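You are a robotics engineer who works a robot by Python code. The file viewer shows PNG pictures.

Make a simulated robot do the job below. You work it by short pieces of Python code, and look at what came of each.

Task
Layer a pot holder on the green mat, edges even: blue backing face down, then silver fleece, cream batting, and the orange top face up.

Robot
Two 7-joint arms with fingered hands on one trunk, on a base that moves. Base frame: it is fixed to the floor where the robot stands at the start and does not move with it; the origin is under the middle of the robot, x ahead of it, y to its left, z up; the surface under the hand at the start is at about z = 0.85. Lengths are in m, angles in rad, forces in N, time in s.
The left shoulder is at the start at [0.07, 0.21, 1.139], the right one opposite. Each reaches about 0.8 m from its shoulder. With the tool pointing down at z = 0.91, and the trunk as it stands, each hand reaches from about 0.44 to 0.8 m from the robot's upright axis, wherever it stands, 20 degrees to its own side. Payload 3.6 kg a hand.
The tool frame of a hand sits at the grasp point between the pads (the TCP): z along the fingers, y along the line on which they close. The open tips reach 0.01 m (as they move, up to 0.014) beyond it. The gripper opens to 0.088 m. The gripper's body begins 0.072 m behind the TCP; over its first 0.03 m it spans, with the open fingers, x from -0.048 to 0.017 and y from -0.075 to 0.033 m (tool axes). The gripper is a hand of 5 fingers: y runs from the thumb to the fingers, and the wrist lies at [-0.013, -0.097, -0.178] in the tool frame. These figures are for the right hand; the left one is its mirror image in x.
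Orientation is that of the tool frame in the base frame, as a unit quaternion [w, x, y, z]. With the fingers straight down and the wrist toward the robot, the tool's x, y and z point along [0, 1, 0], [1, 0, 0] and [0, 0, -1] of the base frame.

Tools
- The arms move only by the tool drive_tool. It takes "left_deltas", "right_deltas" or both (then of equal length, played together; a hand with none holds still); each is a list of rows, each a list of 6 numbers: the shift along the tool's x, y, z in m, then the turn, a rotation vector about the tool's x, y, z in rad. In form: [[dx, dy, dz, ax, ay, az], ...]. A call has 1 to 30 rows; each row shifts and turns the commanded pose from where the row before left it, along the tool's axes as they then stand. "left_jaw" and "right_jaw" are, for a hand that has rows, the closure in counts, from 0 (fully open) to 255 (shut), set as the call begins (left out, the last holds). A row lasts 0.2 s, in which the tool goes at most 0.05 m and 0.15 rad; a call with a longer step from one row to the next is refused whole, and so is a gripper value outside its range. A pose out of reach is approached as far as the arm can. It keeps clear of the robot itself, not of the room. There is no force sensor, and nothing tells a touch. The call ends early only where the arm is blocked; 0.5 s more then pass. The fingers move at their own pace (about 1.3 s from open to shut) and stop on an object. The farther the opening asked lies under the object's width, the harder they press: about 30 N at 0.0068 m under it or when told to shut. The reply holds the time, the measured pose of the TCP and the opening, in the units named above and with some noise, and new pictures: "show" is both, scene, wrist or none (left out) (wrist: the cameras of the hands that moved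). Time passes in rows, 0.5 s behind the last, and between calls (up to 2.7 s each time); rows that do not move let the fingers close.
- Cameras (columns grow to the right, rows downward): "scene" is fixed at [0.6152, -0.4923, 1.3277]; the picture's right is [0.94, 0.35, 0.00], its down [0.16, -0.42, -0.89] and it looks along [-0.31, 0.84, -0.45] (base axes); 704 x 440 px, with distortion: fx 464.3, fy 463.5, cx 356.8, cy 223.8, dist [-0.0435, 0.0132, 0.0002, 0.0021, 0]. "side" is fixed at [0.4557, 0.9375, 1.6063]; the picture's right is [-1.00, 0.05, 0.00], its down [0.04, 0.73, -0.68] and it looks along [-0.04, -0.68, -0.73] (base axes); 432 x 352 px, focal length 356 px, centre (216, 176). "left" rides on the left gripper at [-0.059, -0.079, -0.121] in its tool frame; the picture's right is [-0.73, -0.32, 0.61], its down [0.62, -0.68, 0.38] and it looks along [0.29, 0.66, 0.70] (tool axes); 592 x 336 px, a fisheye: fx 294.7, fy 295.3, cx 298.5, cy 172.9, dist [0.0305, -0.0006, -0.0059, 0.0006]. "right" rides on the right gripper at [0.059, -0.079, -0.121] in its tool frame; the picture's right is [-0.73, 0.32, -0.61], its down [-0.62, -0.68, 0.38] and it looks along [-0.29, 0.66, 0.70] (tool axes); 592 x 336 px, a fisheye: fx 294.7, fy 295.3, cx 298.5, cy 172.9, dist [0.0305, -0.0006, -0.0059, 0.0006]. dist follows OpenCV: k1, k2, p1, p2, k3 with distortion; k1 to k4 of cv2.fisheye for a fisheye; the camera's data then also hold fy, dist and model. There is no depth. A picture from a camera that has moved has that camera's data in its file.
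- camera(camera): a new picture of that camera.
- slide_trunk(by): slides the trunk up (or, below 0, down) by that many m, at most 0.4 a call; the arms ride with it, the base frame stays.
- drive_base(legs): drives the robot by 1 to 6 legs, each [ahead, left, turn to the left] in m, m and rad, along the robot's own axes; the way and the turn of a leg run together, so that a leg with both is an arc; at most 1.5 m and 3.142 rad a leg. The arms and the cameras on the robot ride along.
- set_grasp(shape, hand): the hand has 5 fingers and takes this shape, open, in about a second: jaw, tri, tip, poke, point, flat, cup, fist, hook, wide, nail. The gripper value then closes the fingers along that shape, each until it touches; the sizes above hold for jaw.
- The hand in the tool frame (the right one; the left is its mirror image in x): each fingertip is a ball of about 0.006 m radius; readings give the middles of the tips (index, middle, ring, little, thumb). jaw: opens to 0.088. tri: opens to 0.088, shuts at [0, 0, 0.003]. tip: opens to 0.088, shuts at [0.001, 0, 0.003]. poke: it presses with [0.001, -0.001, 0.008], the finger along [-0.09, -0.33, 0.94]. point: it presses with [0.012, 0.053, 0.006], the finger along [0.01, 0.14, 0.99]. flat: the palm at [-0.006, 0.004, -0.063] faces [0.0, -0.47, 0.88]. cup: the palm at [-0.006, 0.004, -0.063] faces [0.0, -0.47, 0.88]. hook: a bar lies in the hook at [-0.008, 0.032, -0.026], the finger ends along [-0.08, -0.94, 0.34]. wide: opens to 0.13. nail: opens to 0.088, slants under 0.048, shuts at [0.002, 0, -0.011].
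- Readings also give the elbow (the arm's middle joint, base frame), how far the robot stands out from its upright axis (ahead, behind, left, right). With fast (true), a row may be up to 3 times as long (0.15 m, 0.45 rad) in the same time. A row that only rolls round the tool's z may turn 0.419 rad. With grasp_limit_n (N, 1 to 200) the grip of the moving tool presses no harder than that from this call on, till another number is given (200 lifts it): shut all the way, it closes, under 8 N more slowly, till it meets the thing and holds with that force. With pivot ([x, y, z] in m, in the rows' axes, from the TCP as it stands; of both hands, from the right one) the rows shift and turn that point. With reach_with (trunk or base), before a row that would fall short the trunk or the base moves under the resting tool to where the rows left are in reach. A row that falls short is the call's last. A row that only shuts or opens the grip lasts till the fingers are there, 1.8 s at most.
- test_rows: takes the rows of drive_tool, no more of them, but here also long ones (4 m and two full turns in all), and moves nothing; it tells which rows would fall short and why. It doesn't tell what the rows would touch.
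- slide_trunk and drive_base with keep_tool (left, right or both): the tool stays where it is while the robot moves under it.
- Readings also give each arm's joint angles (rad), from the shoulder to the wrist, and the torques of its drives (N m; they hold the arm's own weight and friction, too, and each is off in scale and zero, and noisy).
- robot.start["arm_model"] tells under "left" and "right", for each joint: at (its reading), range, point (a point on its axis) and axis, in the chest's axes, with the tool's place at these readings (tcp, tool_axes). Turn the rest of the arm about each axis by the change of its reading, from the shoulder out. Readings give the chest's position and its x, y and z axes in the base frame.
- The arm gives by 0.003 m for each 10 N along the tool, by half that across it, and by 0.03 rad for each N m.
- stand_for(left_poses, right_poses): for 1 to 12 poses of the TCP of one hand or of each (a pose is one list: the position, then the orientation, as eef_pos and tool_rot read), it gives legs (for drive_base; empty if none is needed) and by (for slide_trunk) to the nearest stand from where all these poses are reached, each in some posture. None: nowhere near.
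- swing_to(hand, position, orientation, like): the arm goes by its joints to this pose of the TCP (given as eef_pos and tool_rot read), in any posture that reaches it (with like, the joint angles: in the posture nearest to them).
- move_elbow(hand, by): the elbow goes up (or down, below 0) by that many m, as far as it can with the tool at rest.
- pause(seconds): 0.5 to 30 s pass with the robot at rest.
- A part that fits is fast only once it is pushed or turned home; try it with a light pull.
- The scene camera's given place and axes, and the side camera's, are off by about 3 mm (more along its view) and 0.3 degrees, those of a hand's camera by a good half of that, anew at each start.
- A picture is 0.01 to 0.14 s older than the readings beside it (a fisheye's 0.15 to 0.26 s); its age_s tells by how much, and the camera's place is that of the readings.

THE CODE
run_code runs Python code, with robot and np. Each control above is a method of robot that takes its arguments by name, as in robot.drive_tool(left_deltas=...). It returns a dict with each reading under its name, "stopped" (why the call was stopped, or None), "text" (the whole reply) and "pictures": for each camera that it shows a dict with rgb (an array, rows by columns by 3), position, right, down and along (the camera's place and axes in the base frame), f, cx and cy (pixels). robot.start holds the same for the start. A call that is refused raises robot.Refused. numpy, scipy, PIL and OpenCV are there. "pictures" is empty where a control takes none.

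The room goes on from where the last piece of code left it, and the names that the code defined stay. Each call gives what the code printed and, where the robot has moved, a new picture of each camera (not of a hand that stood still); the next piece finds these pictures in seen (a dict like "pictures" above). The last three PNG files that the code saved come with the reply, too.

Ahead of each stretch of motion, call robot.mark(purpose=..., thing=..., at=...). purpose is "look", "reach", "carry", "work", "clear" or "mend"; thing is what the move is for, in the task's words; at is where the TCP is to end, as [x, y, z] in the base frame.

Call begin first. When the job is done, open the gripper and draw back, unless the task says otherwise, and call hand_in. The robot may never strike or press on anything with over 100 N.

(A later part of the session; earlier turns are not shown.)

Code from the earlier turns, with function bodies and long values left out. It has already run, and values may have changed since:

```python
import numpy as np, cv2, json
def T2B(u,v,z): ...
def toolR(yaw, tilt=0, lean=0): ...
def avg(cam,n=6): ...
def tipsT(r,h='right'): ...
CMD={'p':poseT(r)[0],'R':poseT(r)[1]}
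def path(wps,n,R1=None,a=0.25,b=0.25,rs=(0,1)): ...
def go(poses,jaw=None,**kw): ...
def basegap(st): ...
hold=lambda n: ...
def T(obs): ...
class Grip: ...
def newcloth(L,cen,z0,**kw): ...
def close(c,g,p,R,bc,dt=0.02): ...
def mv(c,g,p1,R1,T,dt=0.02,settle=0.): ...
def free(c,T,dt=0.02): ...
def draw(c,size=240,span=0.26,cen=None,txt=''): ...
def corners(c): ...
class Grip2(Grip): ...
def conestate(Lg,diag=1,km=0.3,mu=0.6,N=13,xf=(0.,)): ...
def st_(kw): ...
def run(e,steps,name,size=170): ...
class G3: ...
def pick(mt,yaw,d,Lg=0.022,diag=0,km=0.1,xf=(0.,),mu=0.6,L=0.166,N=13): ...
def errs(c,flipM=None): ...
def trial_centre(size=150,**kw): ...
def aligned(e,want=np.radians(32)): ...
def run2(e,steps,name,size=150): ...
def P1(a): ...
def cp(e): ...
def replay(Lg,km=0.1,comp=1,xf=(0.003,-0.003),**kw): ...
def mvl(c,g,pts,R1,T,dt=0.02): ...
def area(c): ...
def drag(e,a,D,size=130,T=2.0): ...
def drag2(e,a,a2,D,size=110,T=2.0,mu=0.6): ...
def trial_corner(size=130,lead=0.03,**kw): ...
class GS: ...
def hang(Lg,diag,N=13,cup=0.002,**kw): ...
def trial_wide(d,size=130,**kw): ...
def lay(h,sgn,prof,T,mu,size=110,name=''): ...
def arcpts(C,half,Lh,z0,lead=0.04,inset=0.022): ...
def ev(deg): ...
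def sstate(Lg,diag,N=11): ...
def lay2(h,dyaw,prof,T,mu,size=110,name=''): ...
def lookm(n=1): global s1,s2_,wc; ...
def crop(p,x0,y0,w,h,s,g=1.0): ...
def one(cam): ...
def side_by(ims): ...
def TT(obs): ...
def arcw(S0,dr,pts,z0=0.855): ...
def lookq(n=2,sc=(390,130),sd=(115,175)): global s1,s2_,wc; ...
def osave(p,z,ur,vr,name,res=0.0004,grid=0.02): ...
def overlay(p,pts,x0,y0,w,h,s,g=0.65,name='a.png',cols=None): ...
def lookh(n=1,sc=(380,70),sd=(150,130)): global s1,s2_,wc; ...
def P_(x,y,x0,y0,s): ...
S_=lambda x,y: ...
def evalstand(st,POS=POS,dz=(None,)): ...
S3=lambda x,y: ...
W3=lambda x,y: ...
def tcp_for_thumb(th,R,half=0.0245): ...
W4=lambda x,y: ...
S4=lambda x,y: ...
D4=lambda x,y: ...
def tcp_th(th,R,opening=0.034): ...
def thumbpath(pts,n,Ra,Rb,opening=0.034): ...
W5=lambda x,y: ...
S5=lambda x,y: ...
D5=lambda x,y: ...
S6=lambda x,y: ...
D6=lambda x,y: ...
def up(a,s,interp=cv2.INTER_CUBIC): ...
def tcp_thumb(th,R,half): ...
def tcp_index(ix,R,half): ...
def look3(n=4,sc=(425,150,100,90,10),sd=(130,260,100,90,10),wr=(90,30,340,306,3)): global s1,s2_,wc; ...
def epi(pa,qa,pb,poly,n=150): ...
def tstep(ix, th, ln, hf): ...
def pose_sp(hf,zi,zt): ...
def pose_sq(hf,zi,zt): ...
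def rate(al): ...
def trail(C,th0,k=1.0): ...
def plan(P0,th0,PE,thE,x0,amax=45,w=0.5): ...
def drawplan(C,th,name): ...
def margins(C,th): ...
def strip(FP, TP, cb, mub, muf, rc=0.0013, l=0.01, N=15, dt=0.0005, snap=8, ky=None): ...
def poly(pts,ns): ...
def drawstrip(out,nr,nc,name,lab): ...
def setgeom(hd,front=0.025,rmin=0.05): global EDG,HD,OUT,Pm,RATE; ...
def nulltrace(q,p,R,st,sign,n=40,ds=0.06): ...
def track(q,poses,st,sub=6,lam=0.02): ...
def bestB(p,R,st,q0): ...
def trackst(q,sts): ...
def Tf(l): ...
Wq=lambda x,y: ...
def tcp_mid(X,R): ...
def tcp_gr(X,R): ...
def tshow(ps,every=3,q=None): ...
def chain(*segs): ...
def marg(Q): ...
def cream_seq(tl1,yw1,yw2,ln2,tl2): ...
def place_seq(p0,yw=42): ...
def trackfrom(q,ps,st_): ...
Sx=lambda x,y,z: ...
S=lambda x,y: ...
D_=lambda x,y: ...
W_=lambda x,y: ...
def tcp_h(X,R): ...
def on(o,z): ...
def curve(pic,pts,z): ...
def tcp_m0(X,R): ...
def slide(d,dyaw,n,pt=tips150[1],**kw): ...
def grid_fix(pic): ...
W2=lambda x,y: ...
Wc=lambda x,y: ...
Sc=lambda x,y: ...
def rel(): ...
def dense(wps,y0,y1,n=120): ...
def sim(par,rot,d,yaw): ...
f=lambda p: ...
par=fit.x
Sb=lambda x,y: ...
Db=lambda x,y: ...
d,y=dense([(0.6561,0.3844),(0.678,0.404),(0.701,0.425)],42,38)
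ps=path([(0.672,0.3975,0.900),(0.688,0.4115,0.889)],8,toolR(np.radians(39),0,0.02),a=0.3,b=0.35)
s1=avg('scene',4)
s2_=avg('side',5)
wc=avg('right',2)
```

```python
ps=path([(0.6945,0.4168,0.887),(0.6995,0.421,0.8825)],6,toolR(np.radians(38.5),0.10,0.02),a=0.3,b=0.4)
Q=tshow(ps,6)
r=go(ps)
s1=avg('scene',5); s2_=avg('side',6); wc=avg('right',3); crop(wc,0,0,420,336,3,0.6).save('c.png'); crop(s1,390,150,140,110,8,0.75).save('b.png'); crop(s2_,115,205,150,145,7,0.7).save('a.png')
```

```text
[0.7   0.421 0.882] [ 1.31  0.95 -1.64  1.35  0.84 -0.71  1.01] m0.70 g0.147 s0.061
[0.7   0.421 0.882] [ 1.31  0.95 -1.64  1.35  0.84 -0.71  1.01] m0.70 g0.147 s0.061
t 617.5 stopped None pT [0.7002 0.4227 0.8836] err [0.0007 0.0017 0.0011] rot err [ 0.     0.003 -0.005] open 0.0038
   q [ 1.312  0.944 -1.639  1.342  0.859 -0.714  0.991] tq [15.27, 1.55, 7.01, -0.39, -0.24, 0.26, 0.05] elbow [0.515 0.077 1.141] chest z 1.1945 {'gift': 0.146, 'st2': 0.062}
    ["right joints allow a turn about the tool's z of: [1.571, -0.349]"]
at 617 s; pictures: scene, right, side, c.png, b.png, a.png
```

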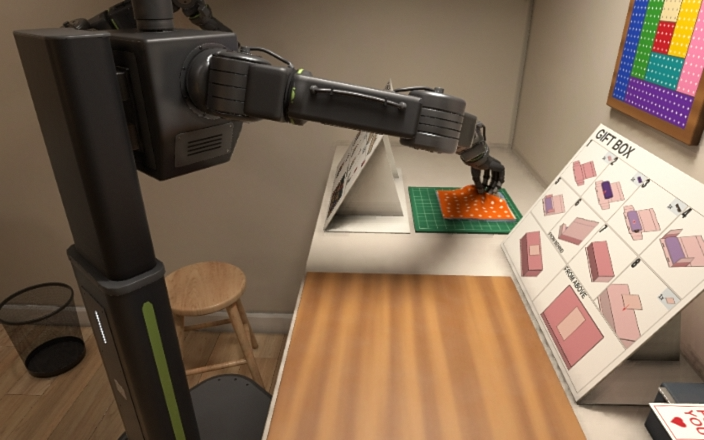

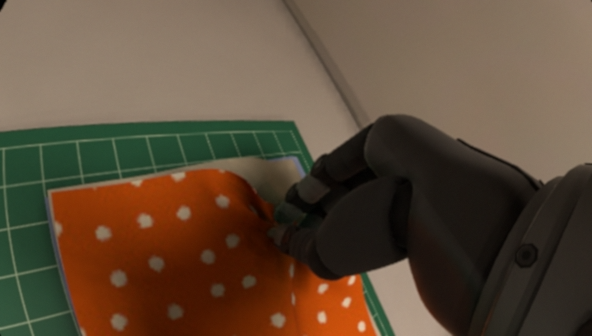

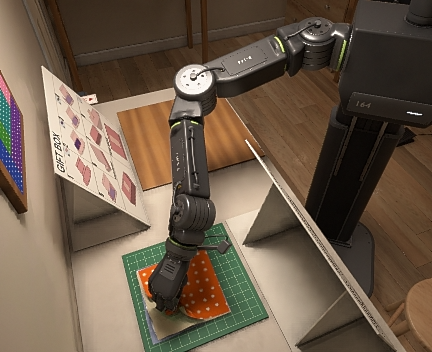

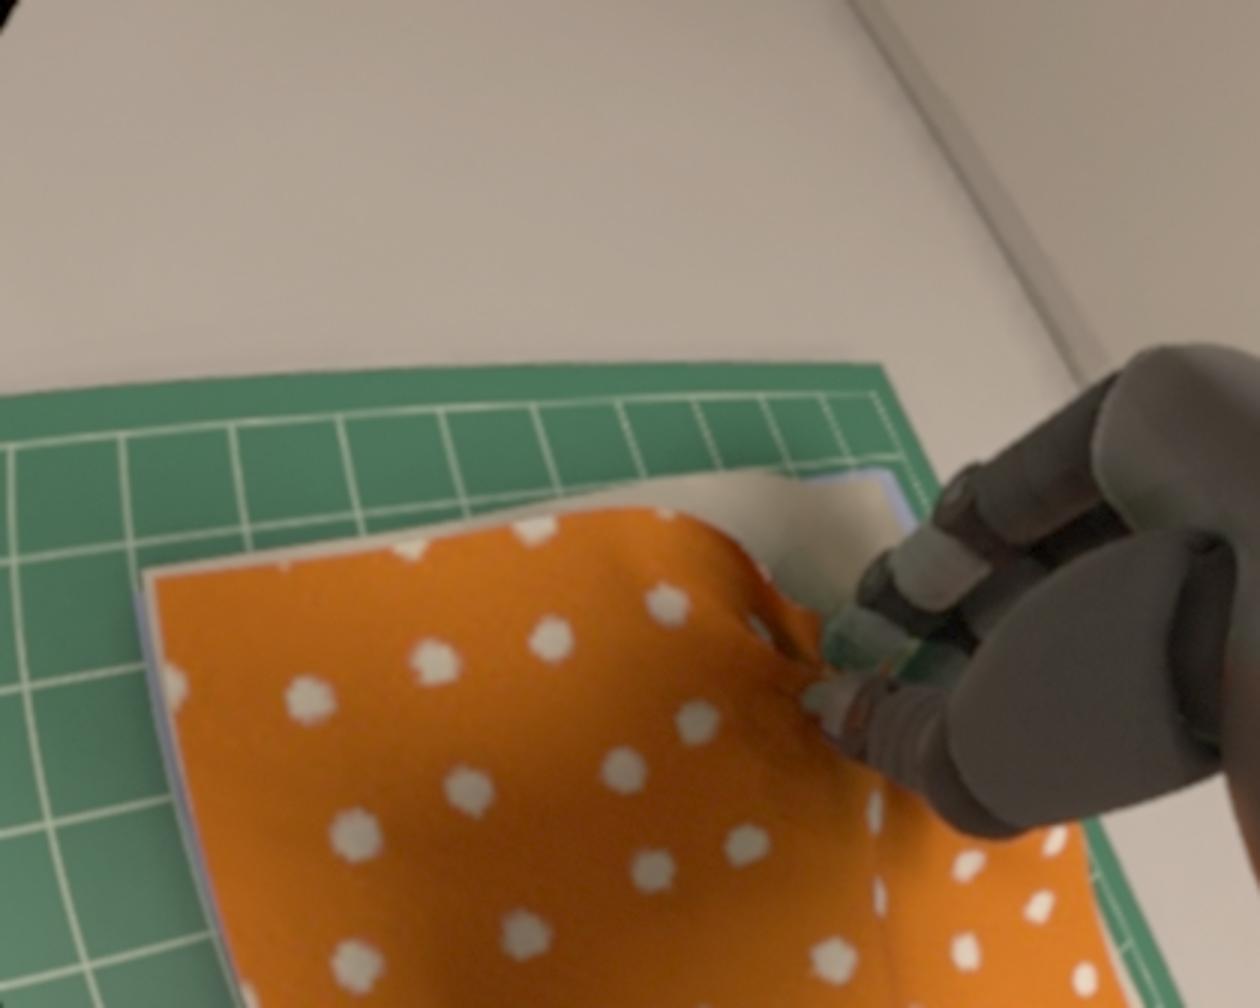

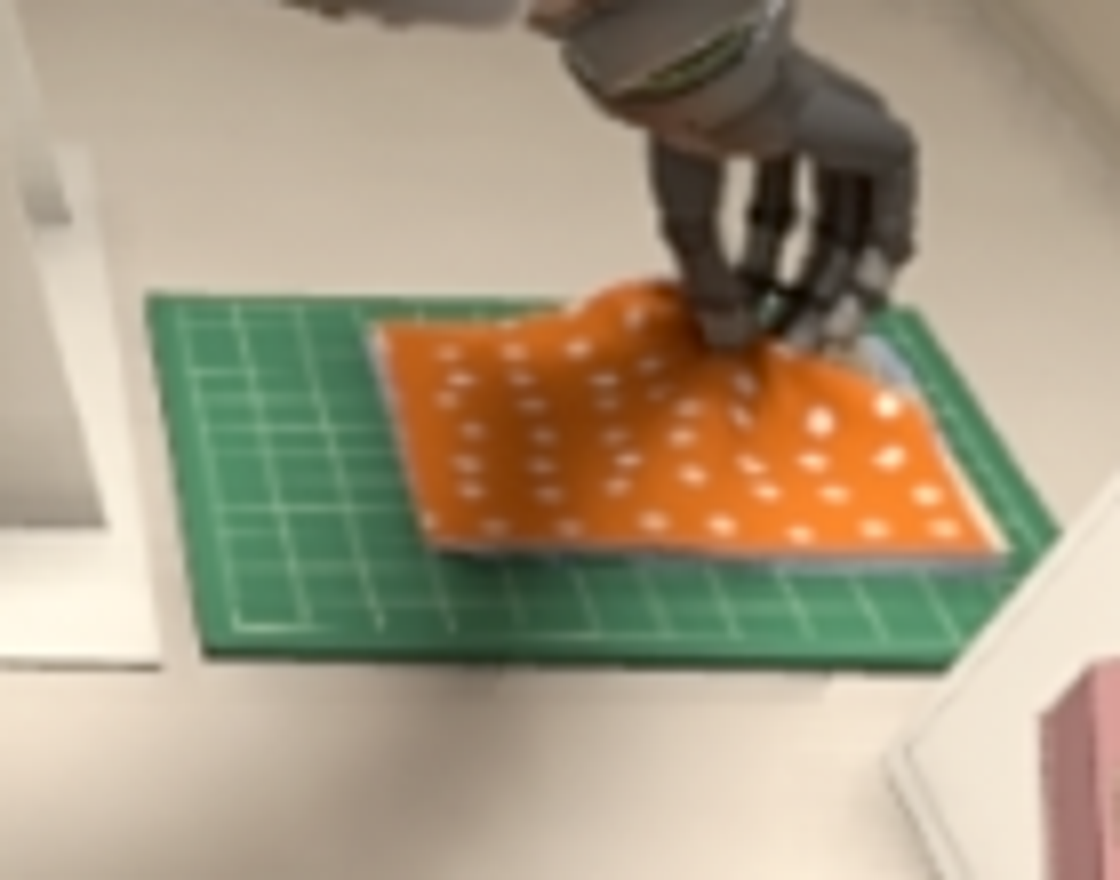

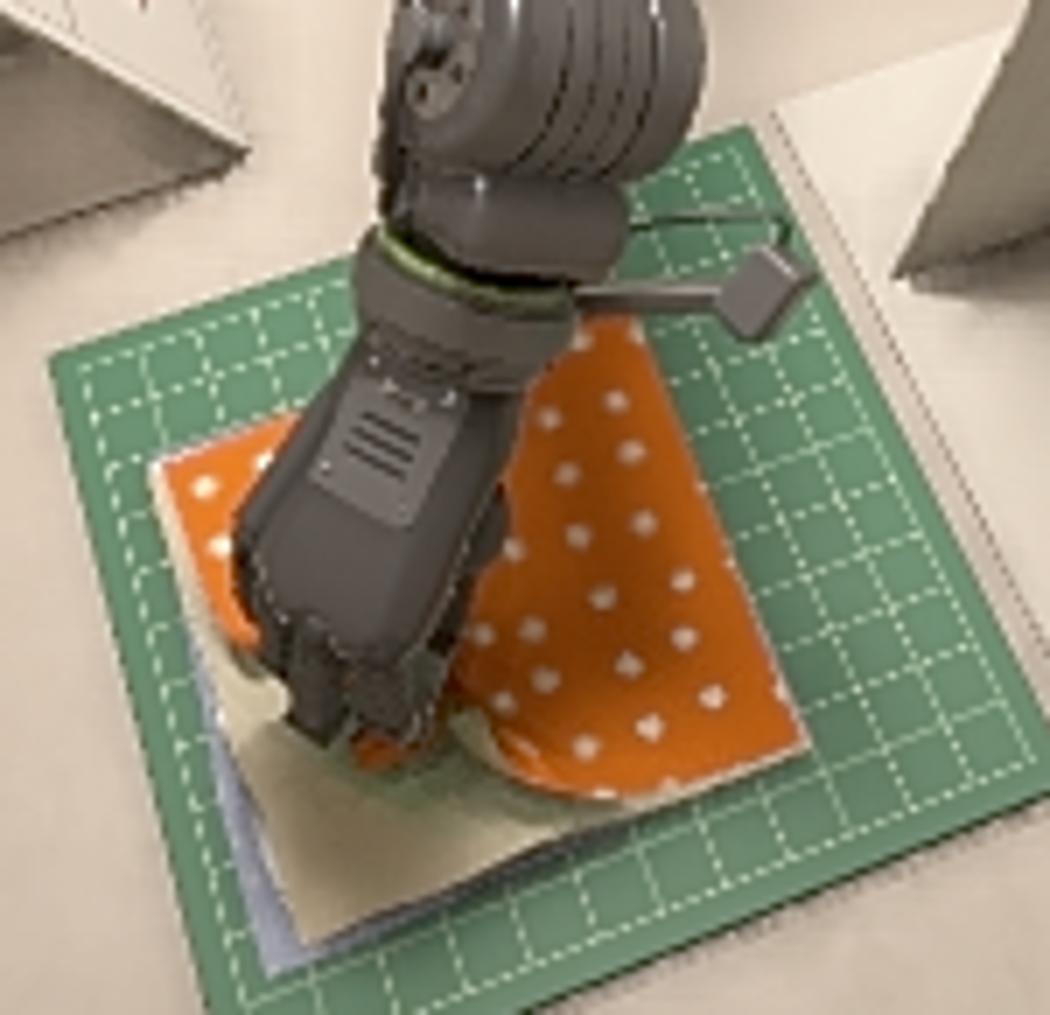

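```python
tq2=np.array(r['right_joint torques'])
ps=path([(0.6997,0.4217,0.8700)],5,toolR(np.radians(38.5),0.06,0.0),a=0.3,b=0.55)
r=go(ps)
print(tipsT(r).round(4), np.array(r['right_joint torques'])-tq2)
s1=avg('scene',4); s2_=avg('side',5); wc=avg('right',3); crop(wc,0,0,420,336,3,0.6).save('c.png'); crop(s1,390,150,140,110,8,0.75).save('b.png'); crop(s2_,115,205,150,145,7,0.7).save('a.png')
```

```text
t 618.8 stopped None pT [0.7004 0.4236 0.871 ] err [0.0007 0.0019 0.001 ] rot err [-0.005  0.    -0.007] open 0.0038
   q [ 1.316  0.908 -1.676  1.29   0.895 -0.712  0.967] tq [16.47, 1.45, 6.18, -0.47, -0.28, 0.14, 0.06] elbow [0.516 0.087 1.142] chest z 1.1984 {'gift': 0.146, 'st2': 0.06}
    ["right joints allow a turn about the tool's z of: [1.571, -0.349]"]
[[0.7031 0.4325 0.8685]
 [0.712  0.4204 0.8691]
 [0.7161 0.4063 0.8713]
 [0.7253 0.3973 0.8818]
 [0.6976 0.4207 0.8704]] [ 1.2  -0.1  -0.83 -0.08 -0.04 -0.12  0.01]
at 619 s; pictures: scene, right, side, c.png, b.png, a.png
```

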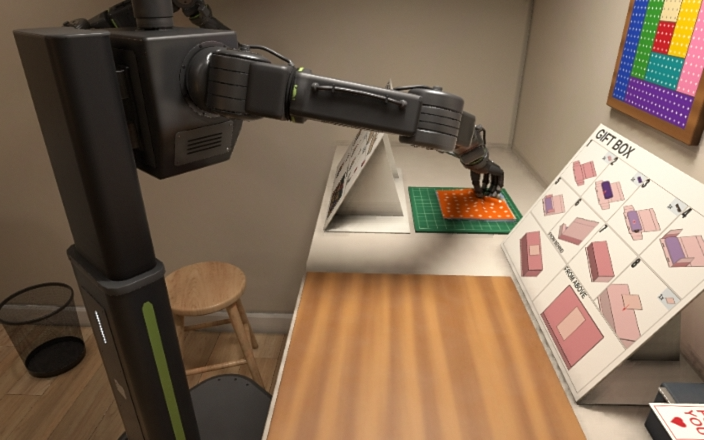

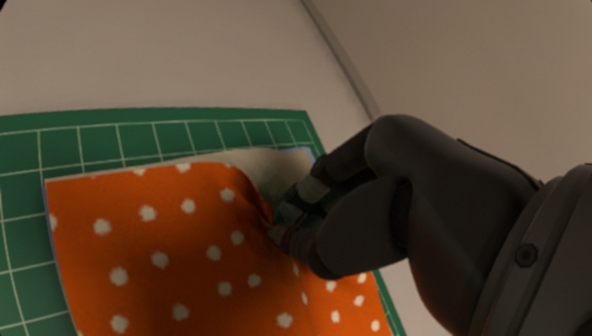

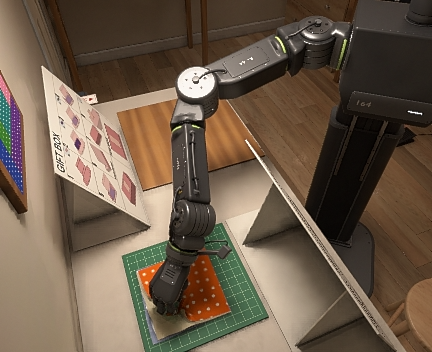

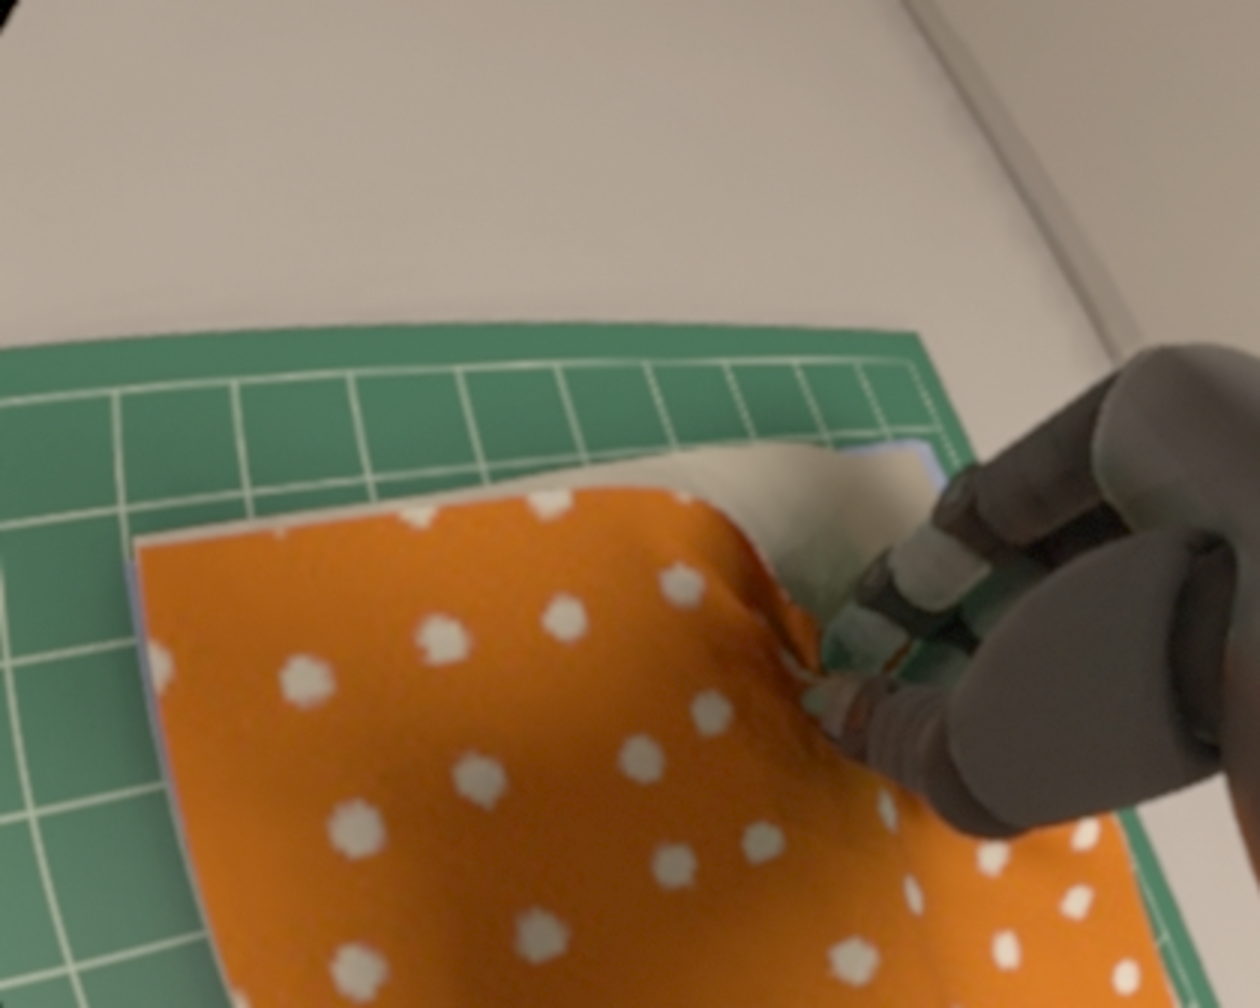

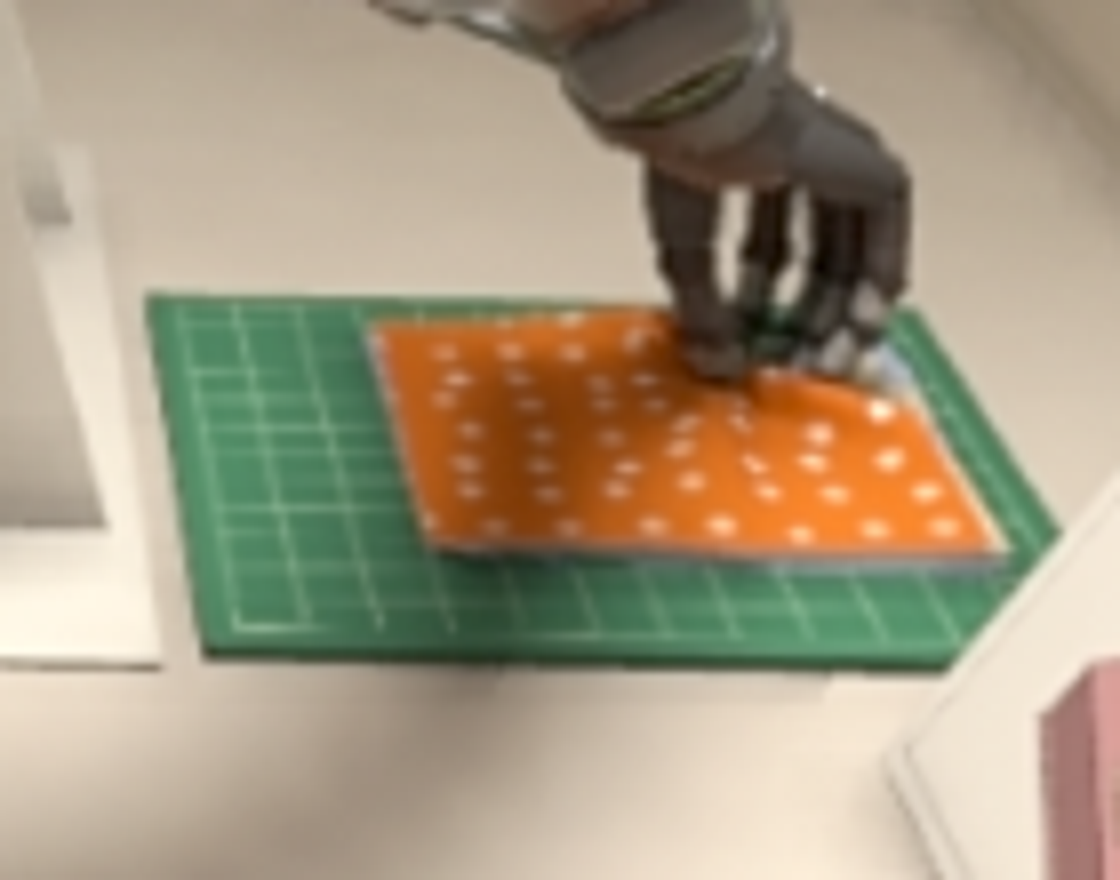

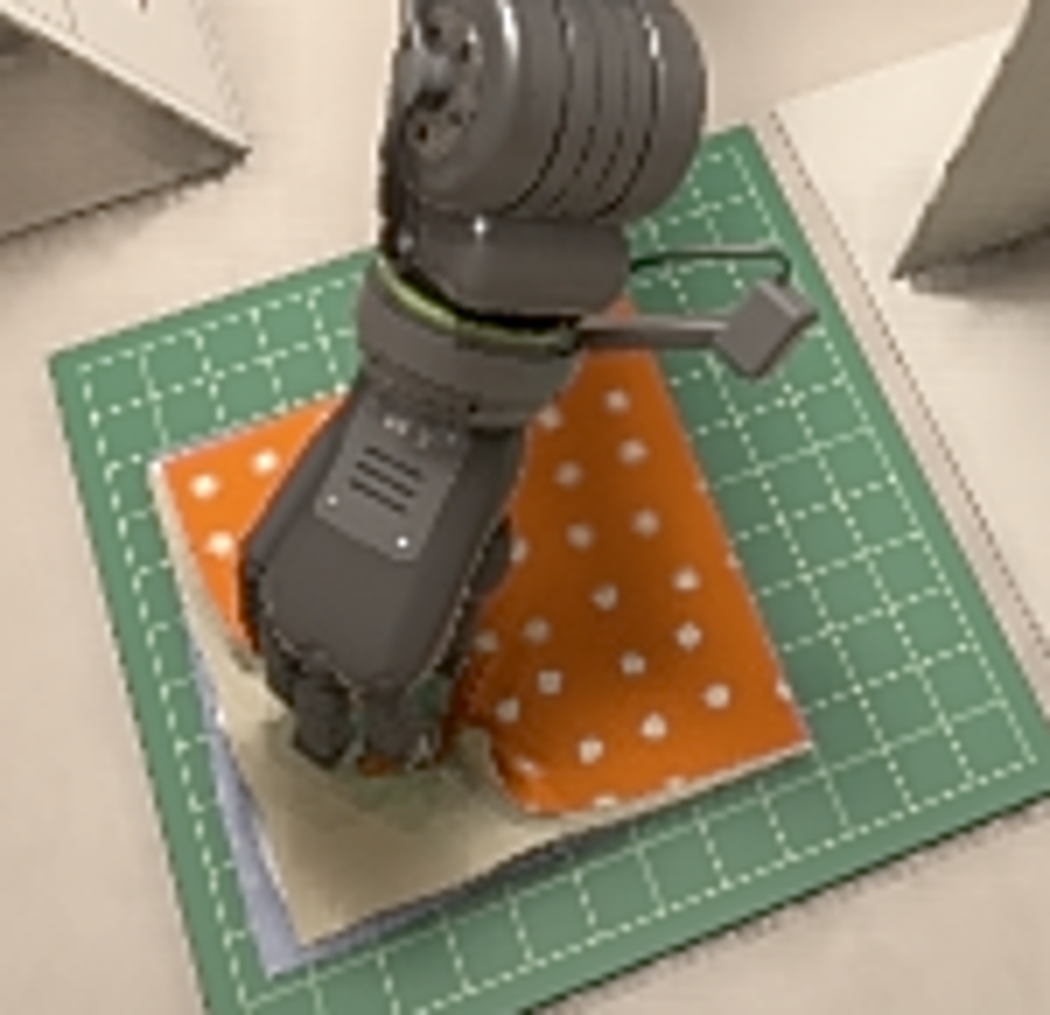

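```python
robot.mark(purpose='work',thing='orange top, spread its pinched corner flat',at=T2B(0.722,0.440,0.870).round(3).tolist())
hd=np.array([np.cos(np.radians(39)),np.sin(np.radians(39)),0])
ps=path([CMD['p']+0.007*hd+[0,0,-0.0007]],2,toolR(np.radians(38.5),0.04,0.0),a=0.0,b=0.3)
r=go(ps,jaw=200)
print(tipsT(r).round(4), np.array(r['right_joint torques'])-tq2); print(np.array(r['right_fingertips']))
s1=avg('scene',4); s2_=avg('side',5); wc=avg('right',3); crop(wc,0,60,420,276,3,0.55).save('c.png'); crop(s1,420,160,110,80,10,0.75).save('b.png'); crop(s2_,115,235,130,115,8,0.7).save('a.png')
```

```text
t 619.7 stopped None pT [0.7058 0.4276 0.8715] err [0.0006 0.0015 0.0022] rot err [-0.008  0.002 -0.005] open 0.0184
   q [ 1.321  0.876 -1.674  1.227  0.962 -0.709  0.901] tq [15.63, 1.23, 5.94, -0.44, -0.18, 0.14, 0.11] elbow [0.515 0.096 1.139] chest z 1.1985 {'gift': 0.145, 'st2': 0.056}
    ["right joints allow a turn about the tool's z of: [1.396, -0.349]"]
[[0.715  0.4413 0.8689]
 [0.7242 0.4298 0.869 ]
 [0.733  0.4194 0.872 ]
 [0.7417 0.4105 0.8818]
 [0.6939 0.4181 0.868 ]] [ 0.36 -0.32 -1.07 -0.05  0.06 -0.12  0.06]
[[ 0.0049  0.0156  0.0034]
 [-0.0098  0.0156  0.0032]
 [-0.0235  0.0161  0.0002]
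 [-0.0358  0.0178 -0.0095]
 [ 0.     -0.0153  0.0028]]
at 620 s; pictures: scene, right, side, c.png, b.png, a.png
```

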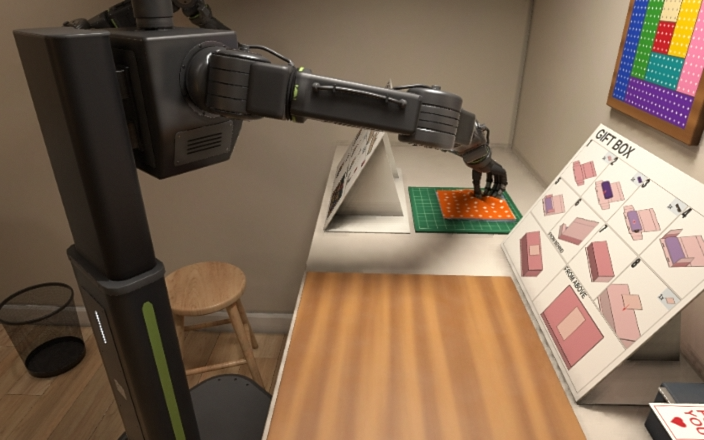

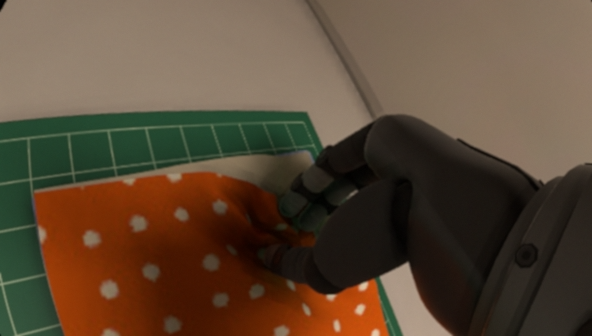

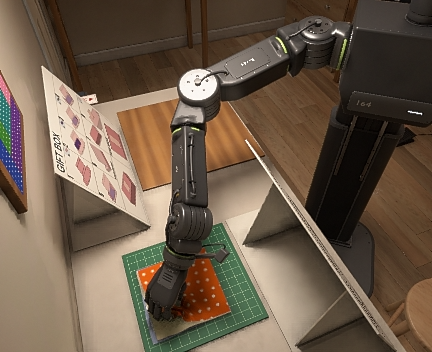

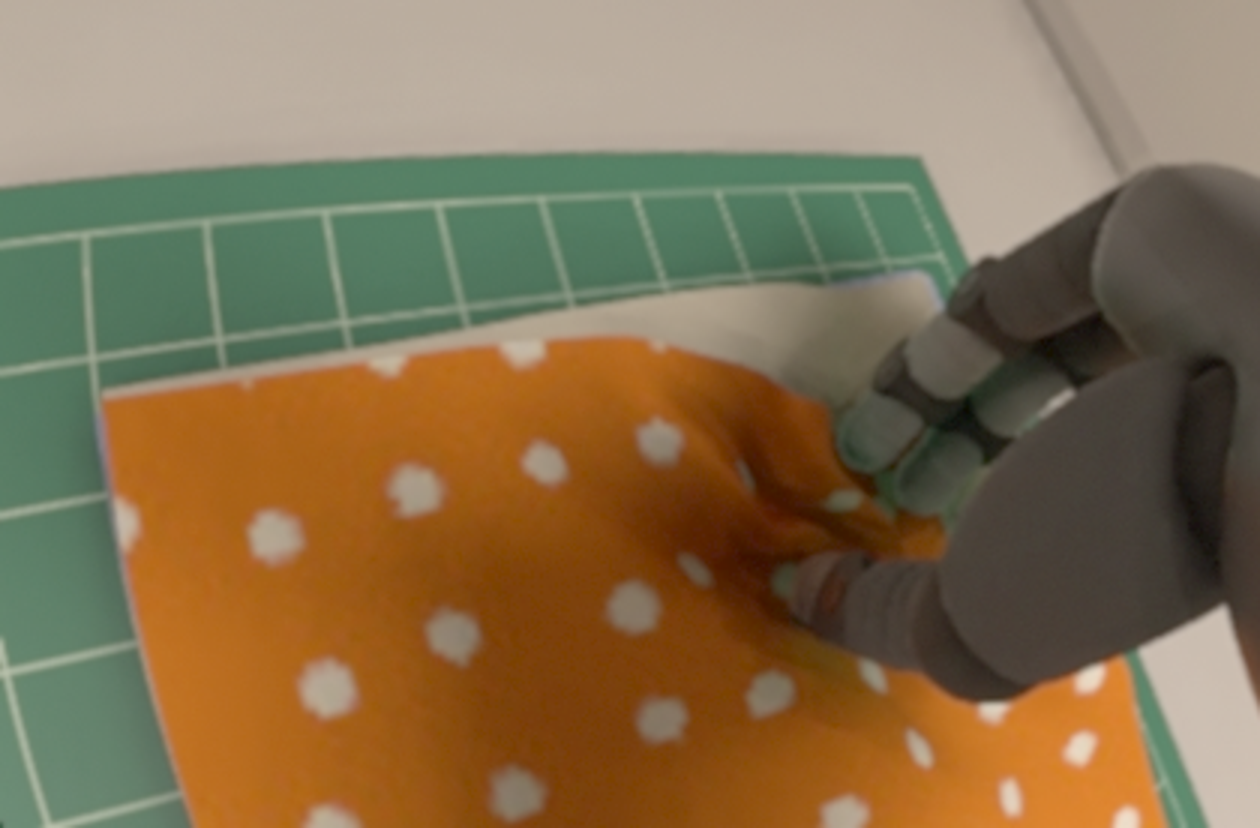

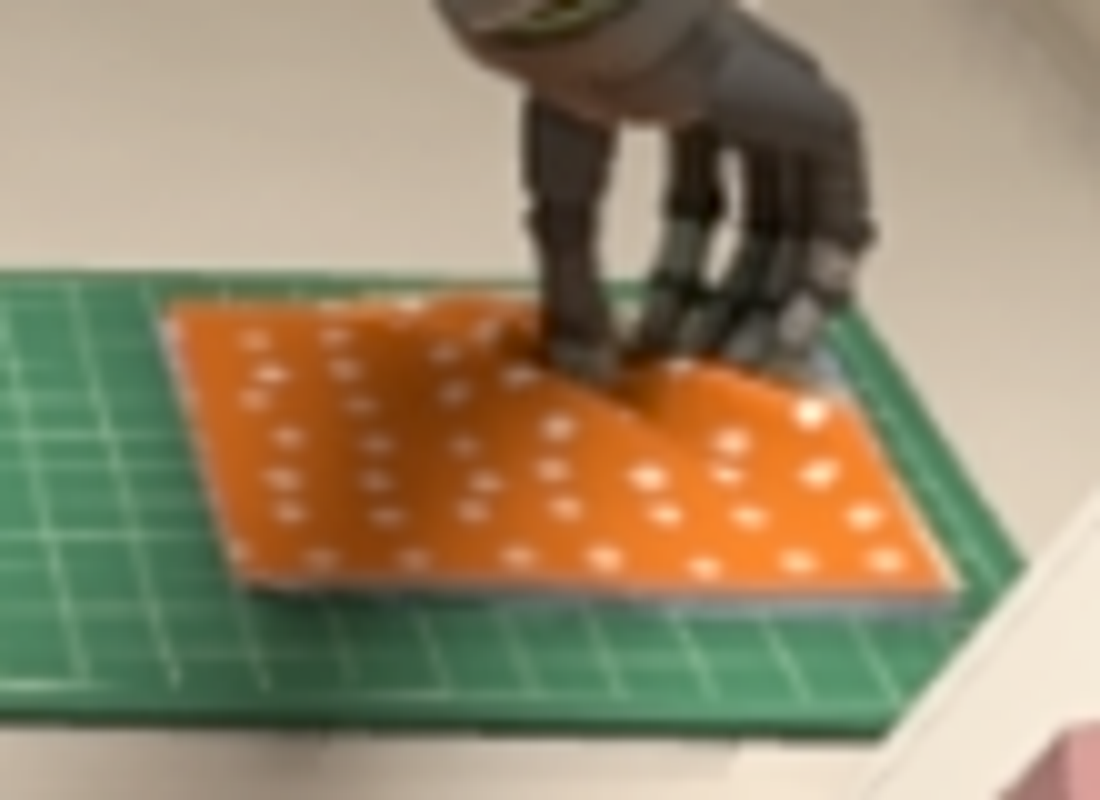

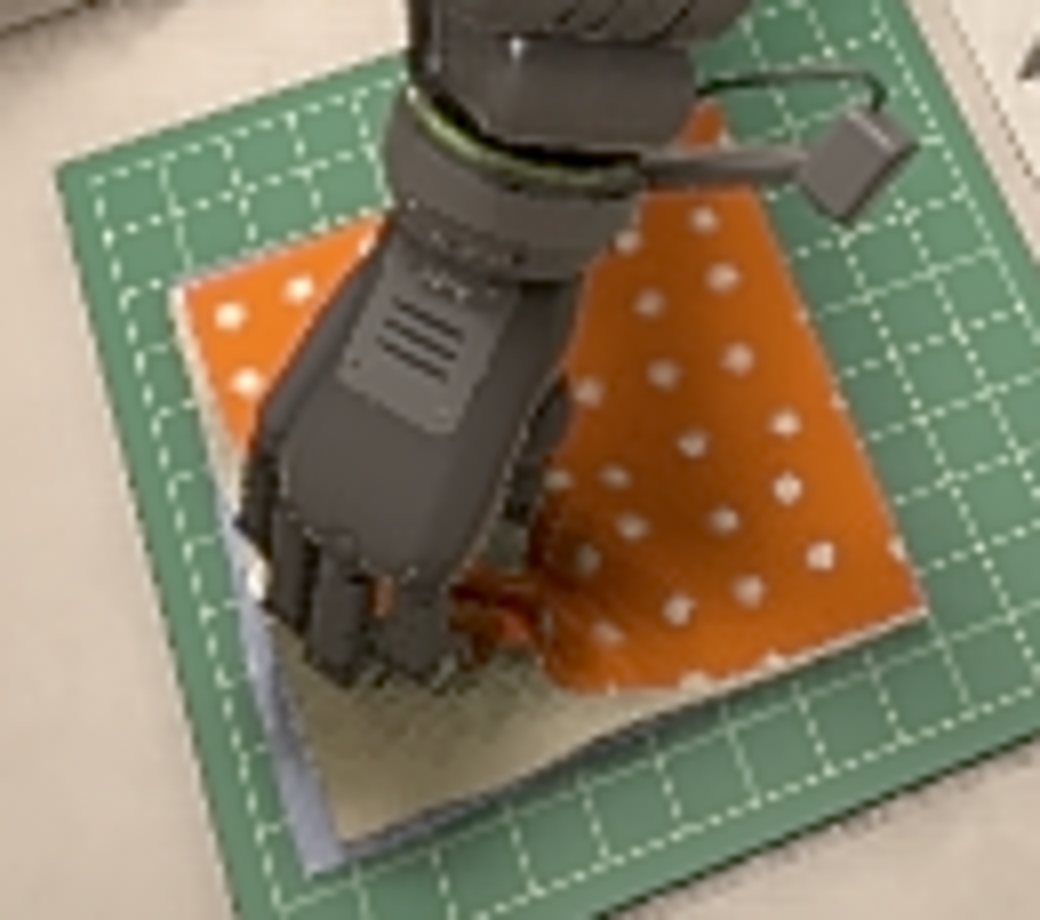

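```python
wc=avg('right',8); s2_=avg('side',12); s1=avg('scene',10)
crop(wc,210,160,130,110,9,0.42).save('c.png'); crop(s2_,135,290,60,50,18,0.55).save('a.png'); crop(s1,465,180,50,35,22,0.6).save('b.png')
```

```text
at 620 s; pictures: c.png, a.png, b.png
```

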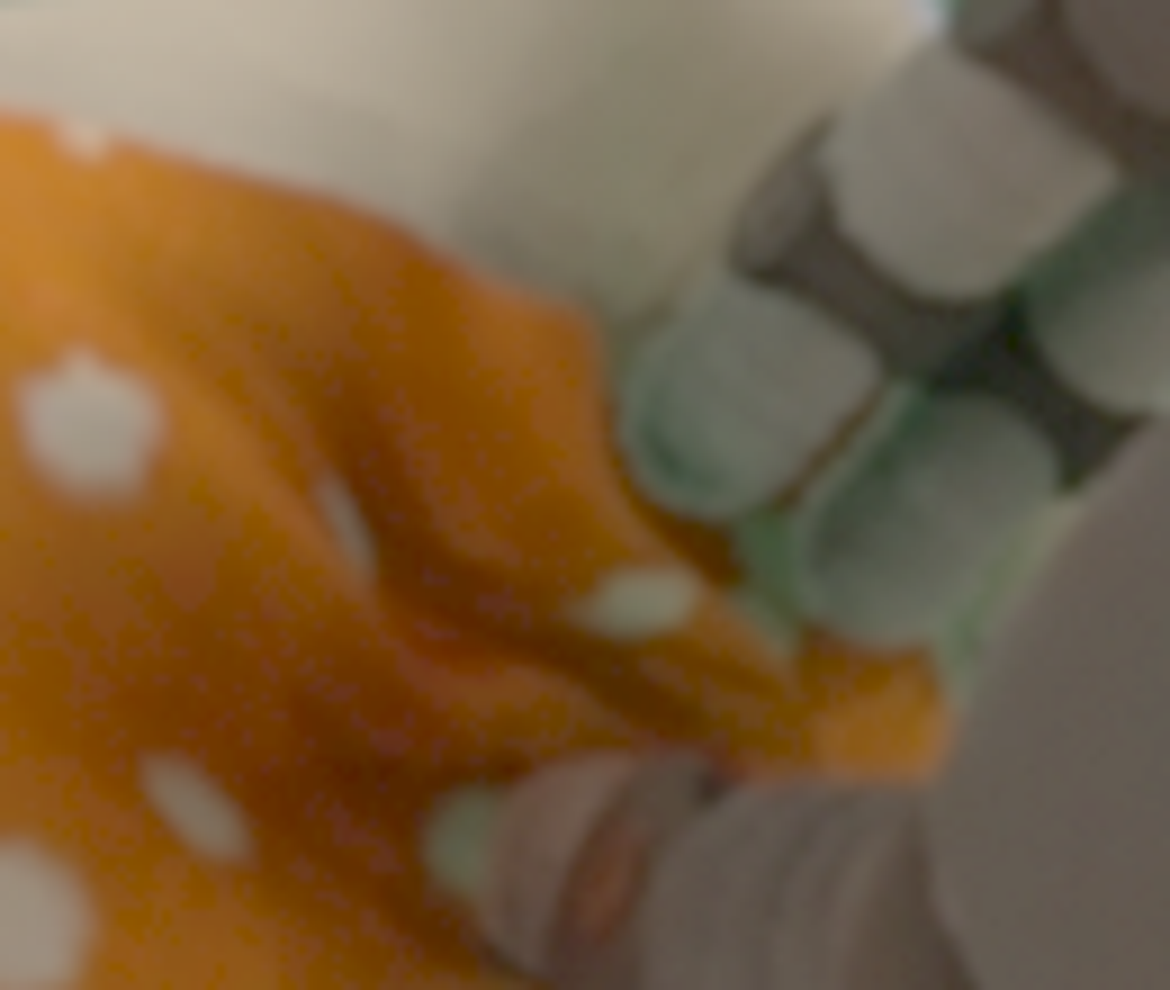

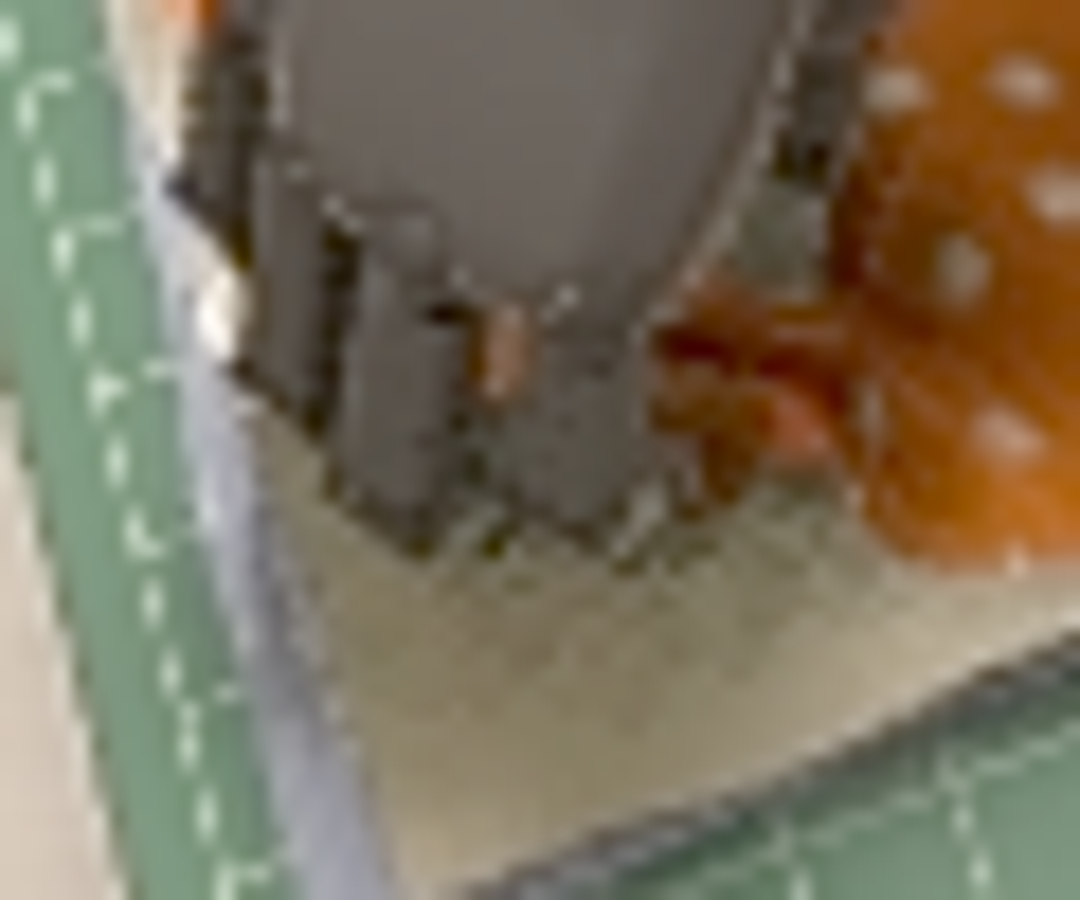

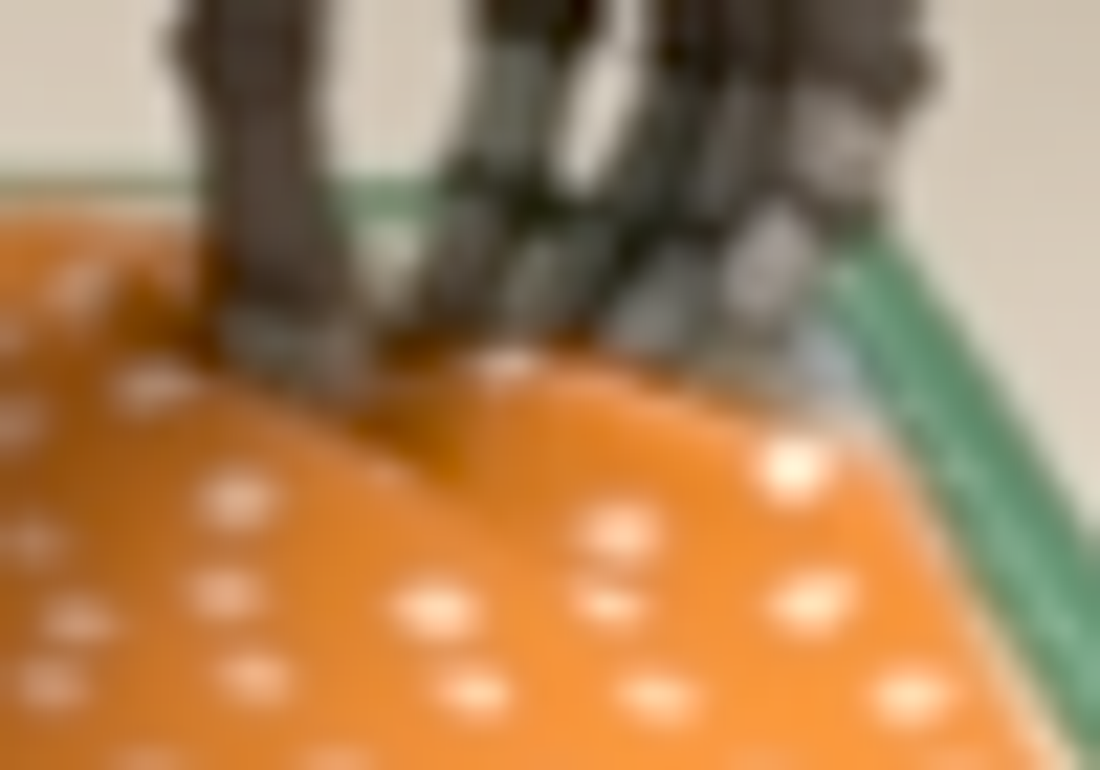

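```python
def ytip(j): return 0.0248+(150-j)*0.000182
def spread(j0,j1,dth,yaw,tilt,dz,n=2,lean=0.0):
    t0=CMD['p']+CMD['R']@np.array([0,-ytip(j0),0.003])
    R1=toolR(np.radians(yaw),tilt,lean)
    p=t0+np.array([dth[0],dth[1],dz])-R1@np.array([0,-ytip(j1),0.003])
    return path([p],n,R1,a=0.0,b=0.3)
ps=spread(200,168,0.004*hd,41,0.005,0.0)
print(ps[-1][0]-CMD['p'])
r=go(ps,jaw=168)
print(tipsT(r).round(4), np.array(r['right_joint torques'])-tq2)
s1=avg('scene',4); s2_=avg('side',5); wc=avg('right',4); crop(wc,110,120,260,200,5,0.45).save('c.png'); crop(s1,420,160,110,80,10,0.75).save('b.png'); crop(s2_,115,235,130,115,8,0.7).save('a.png')
```

```text
[ 0.0072  0.0069 -0.0005]
t 620.7 stopped None pT [0.7122 0.4345 0.8702] err [-0.0001  0.0015  0.0014] rot err [-0.007  0.003 -0.003] open 0.0281
   q [ 1.328  0.827 -1.665  1.117  1.105 -0.695  0.724] tq [16.78, 1.2, 6.34, -0.45, -0.17, 0.28, 0.13] elbow [0.513 0.115 1.14 ] chest z 1.1984 {'gift': 0.142, 'st2': 0.051}
    ["right joints allow a turn about the tool's z of: [1.396, -0.873]"]
[[0.7217 0.4498 0.8674]
 [0.7319 0.4395 0.8683]
 [0.7401 0.4275 0.8706]
 [0.7504 0.4201 0.88  ]
 [0.6984 0.4246 0.8687]] [ 1.51 -0.35 -0.67 -0.06  0.07  0.02  0.08]
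at 621 s; pictures: scene, right, side, c.png, b.png, a.png
```

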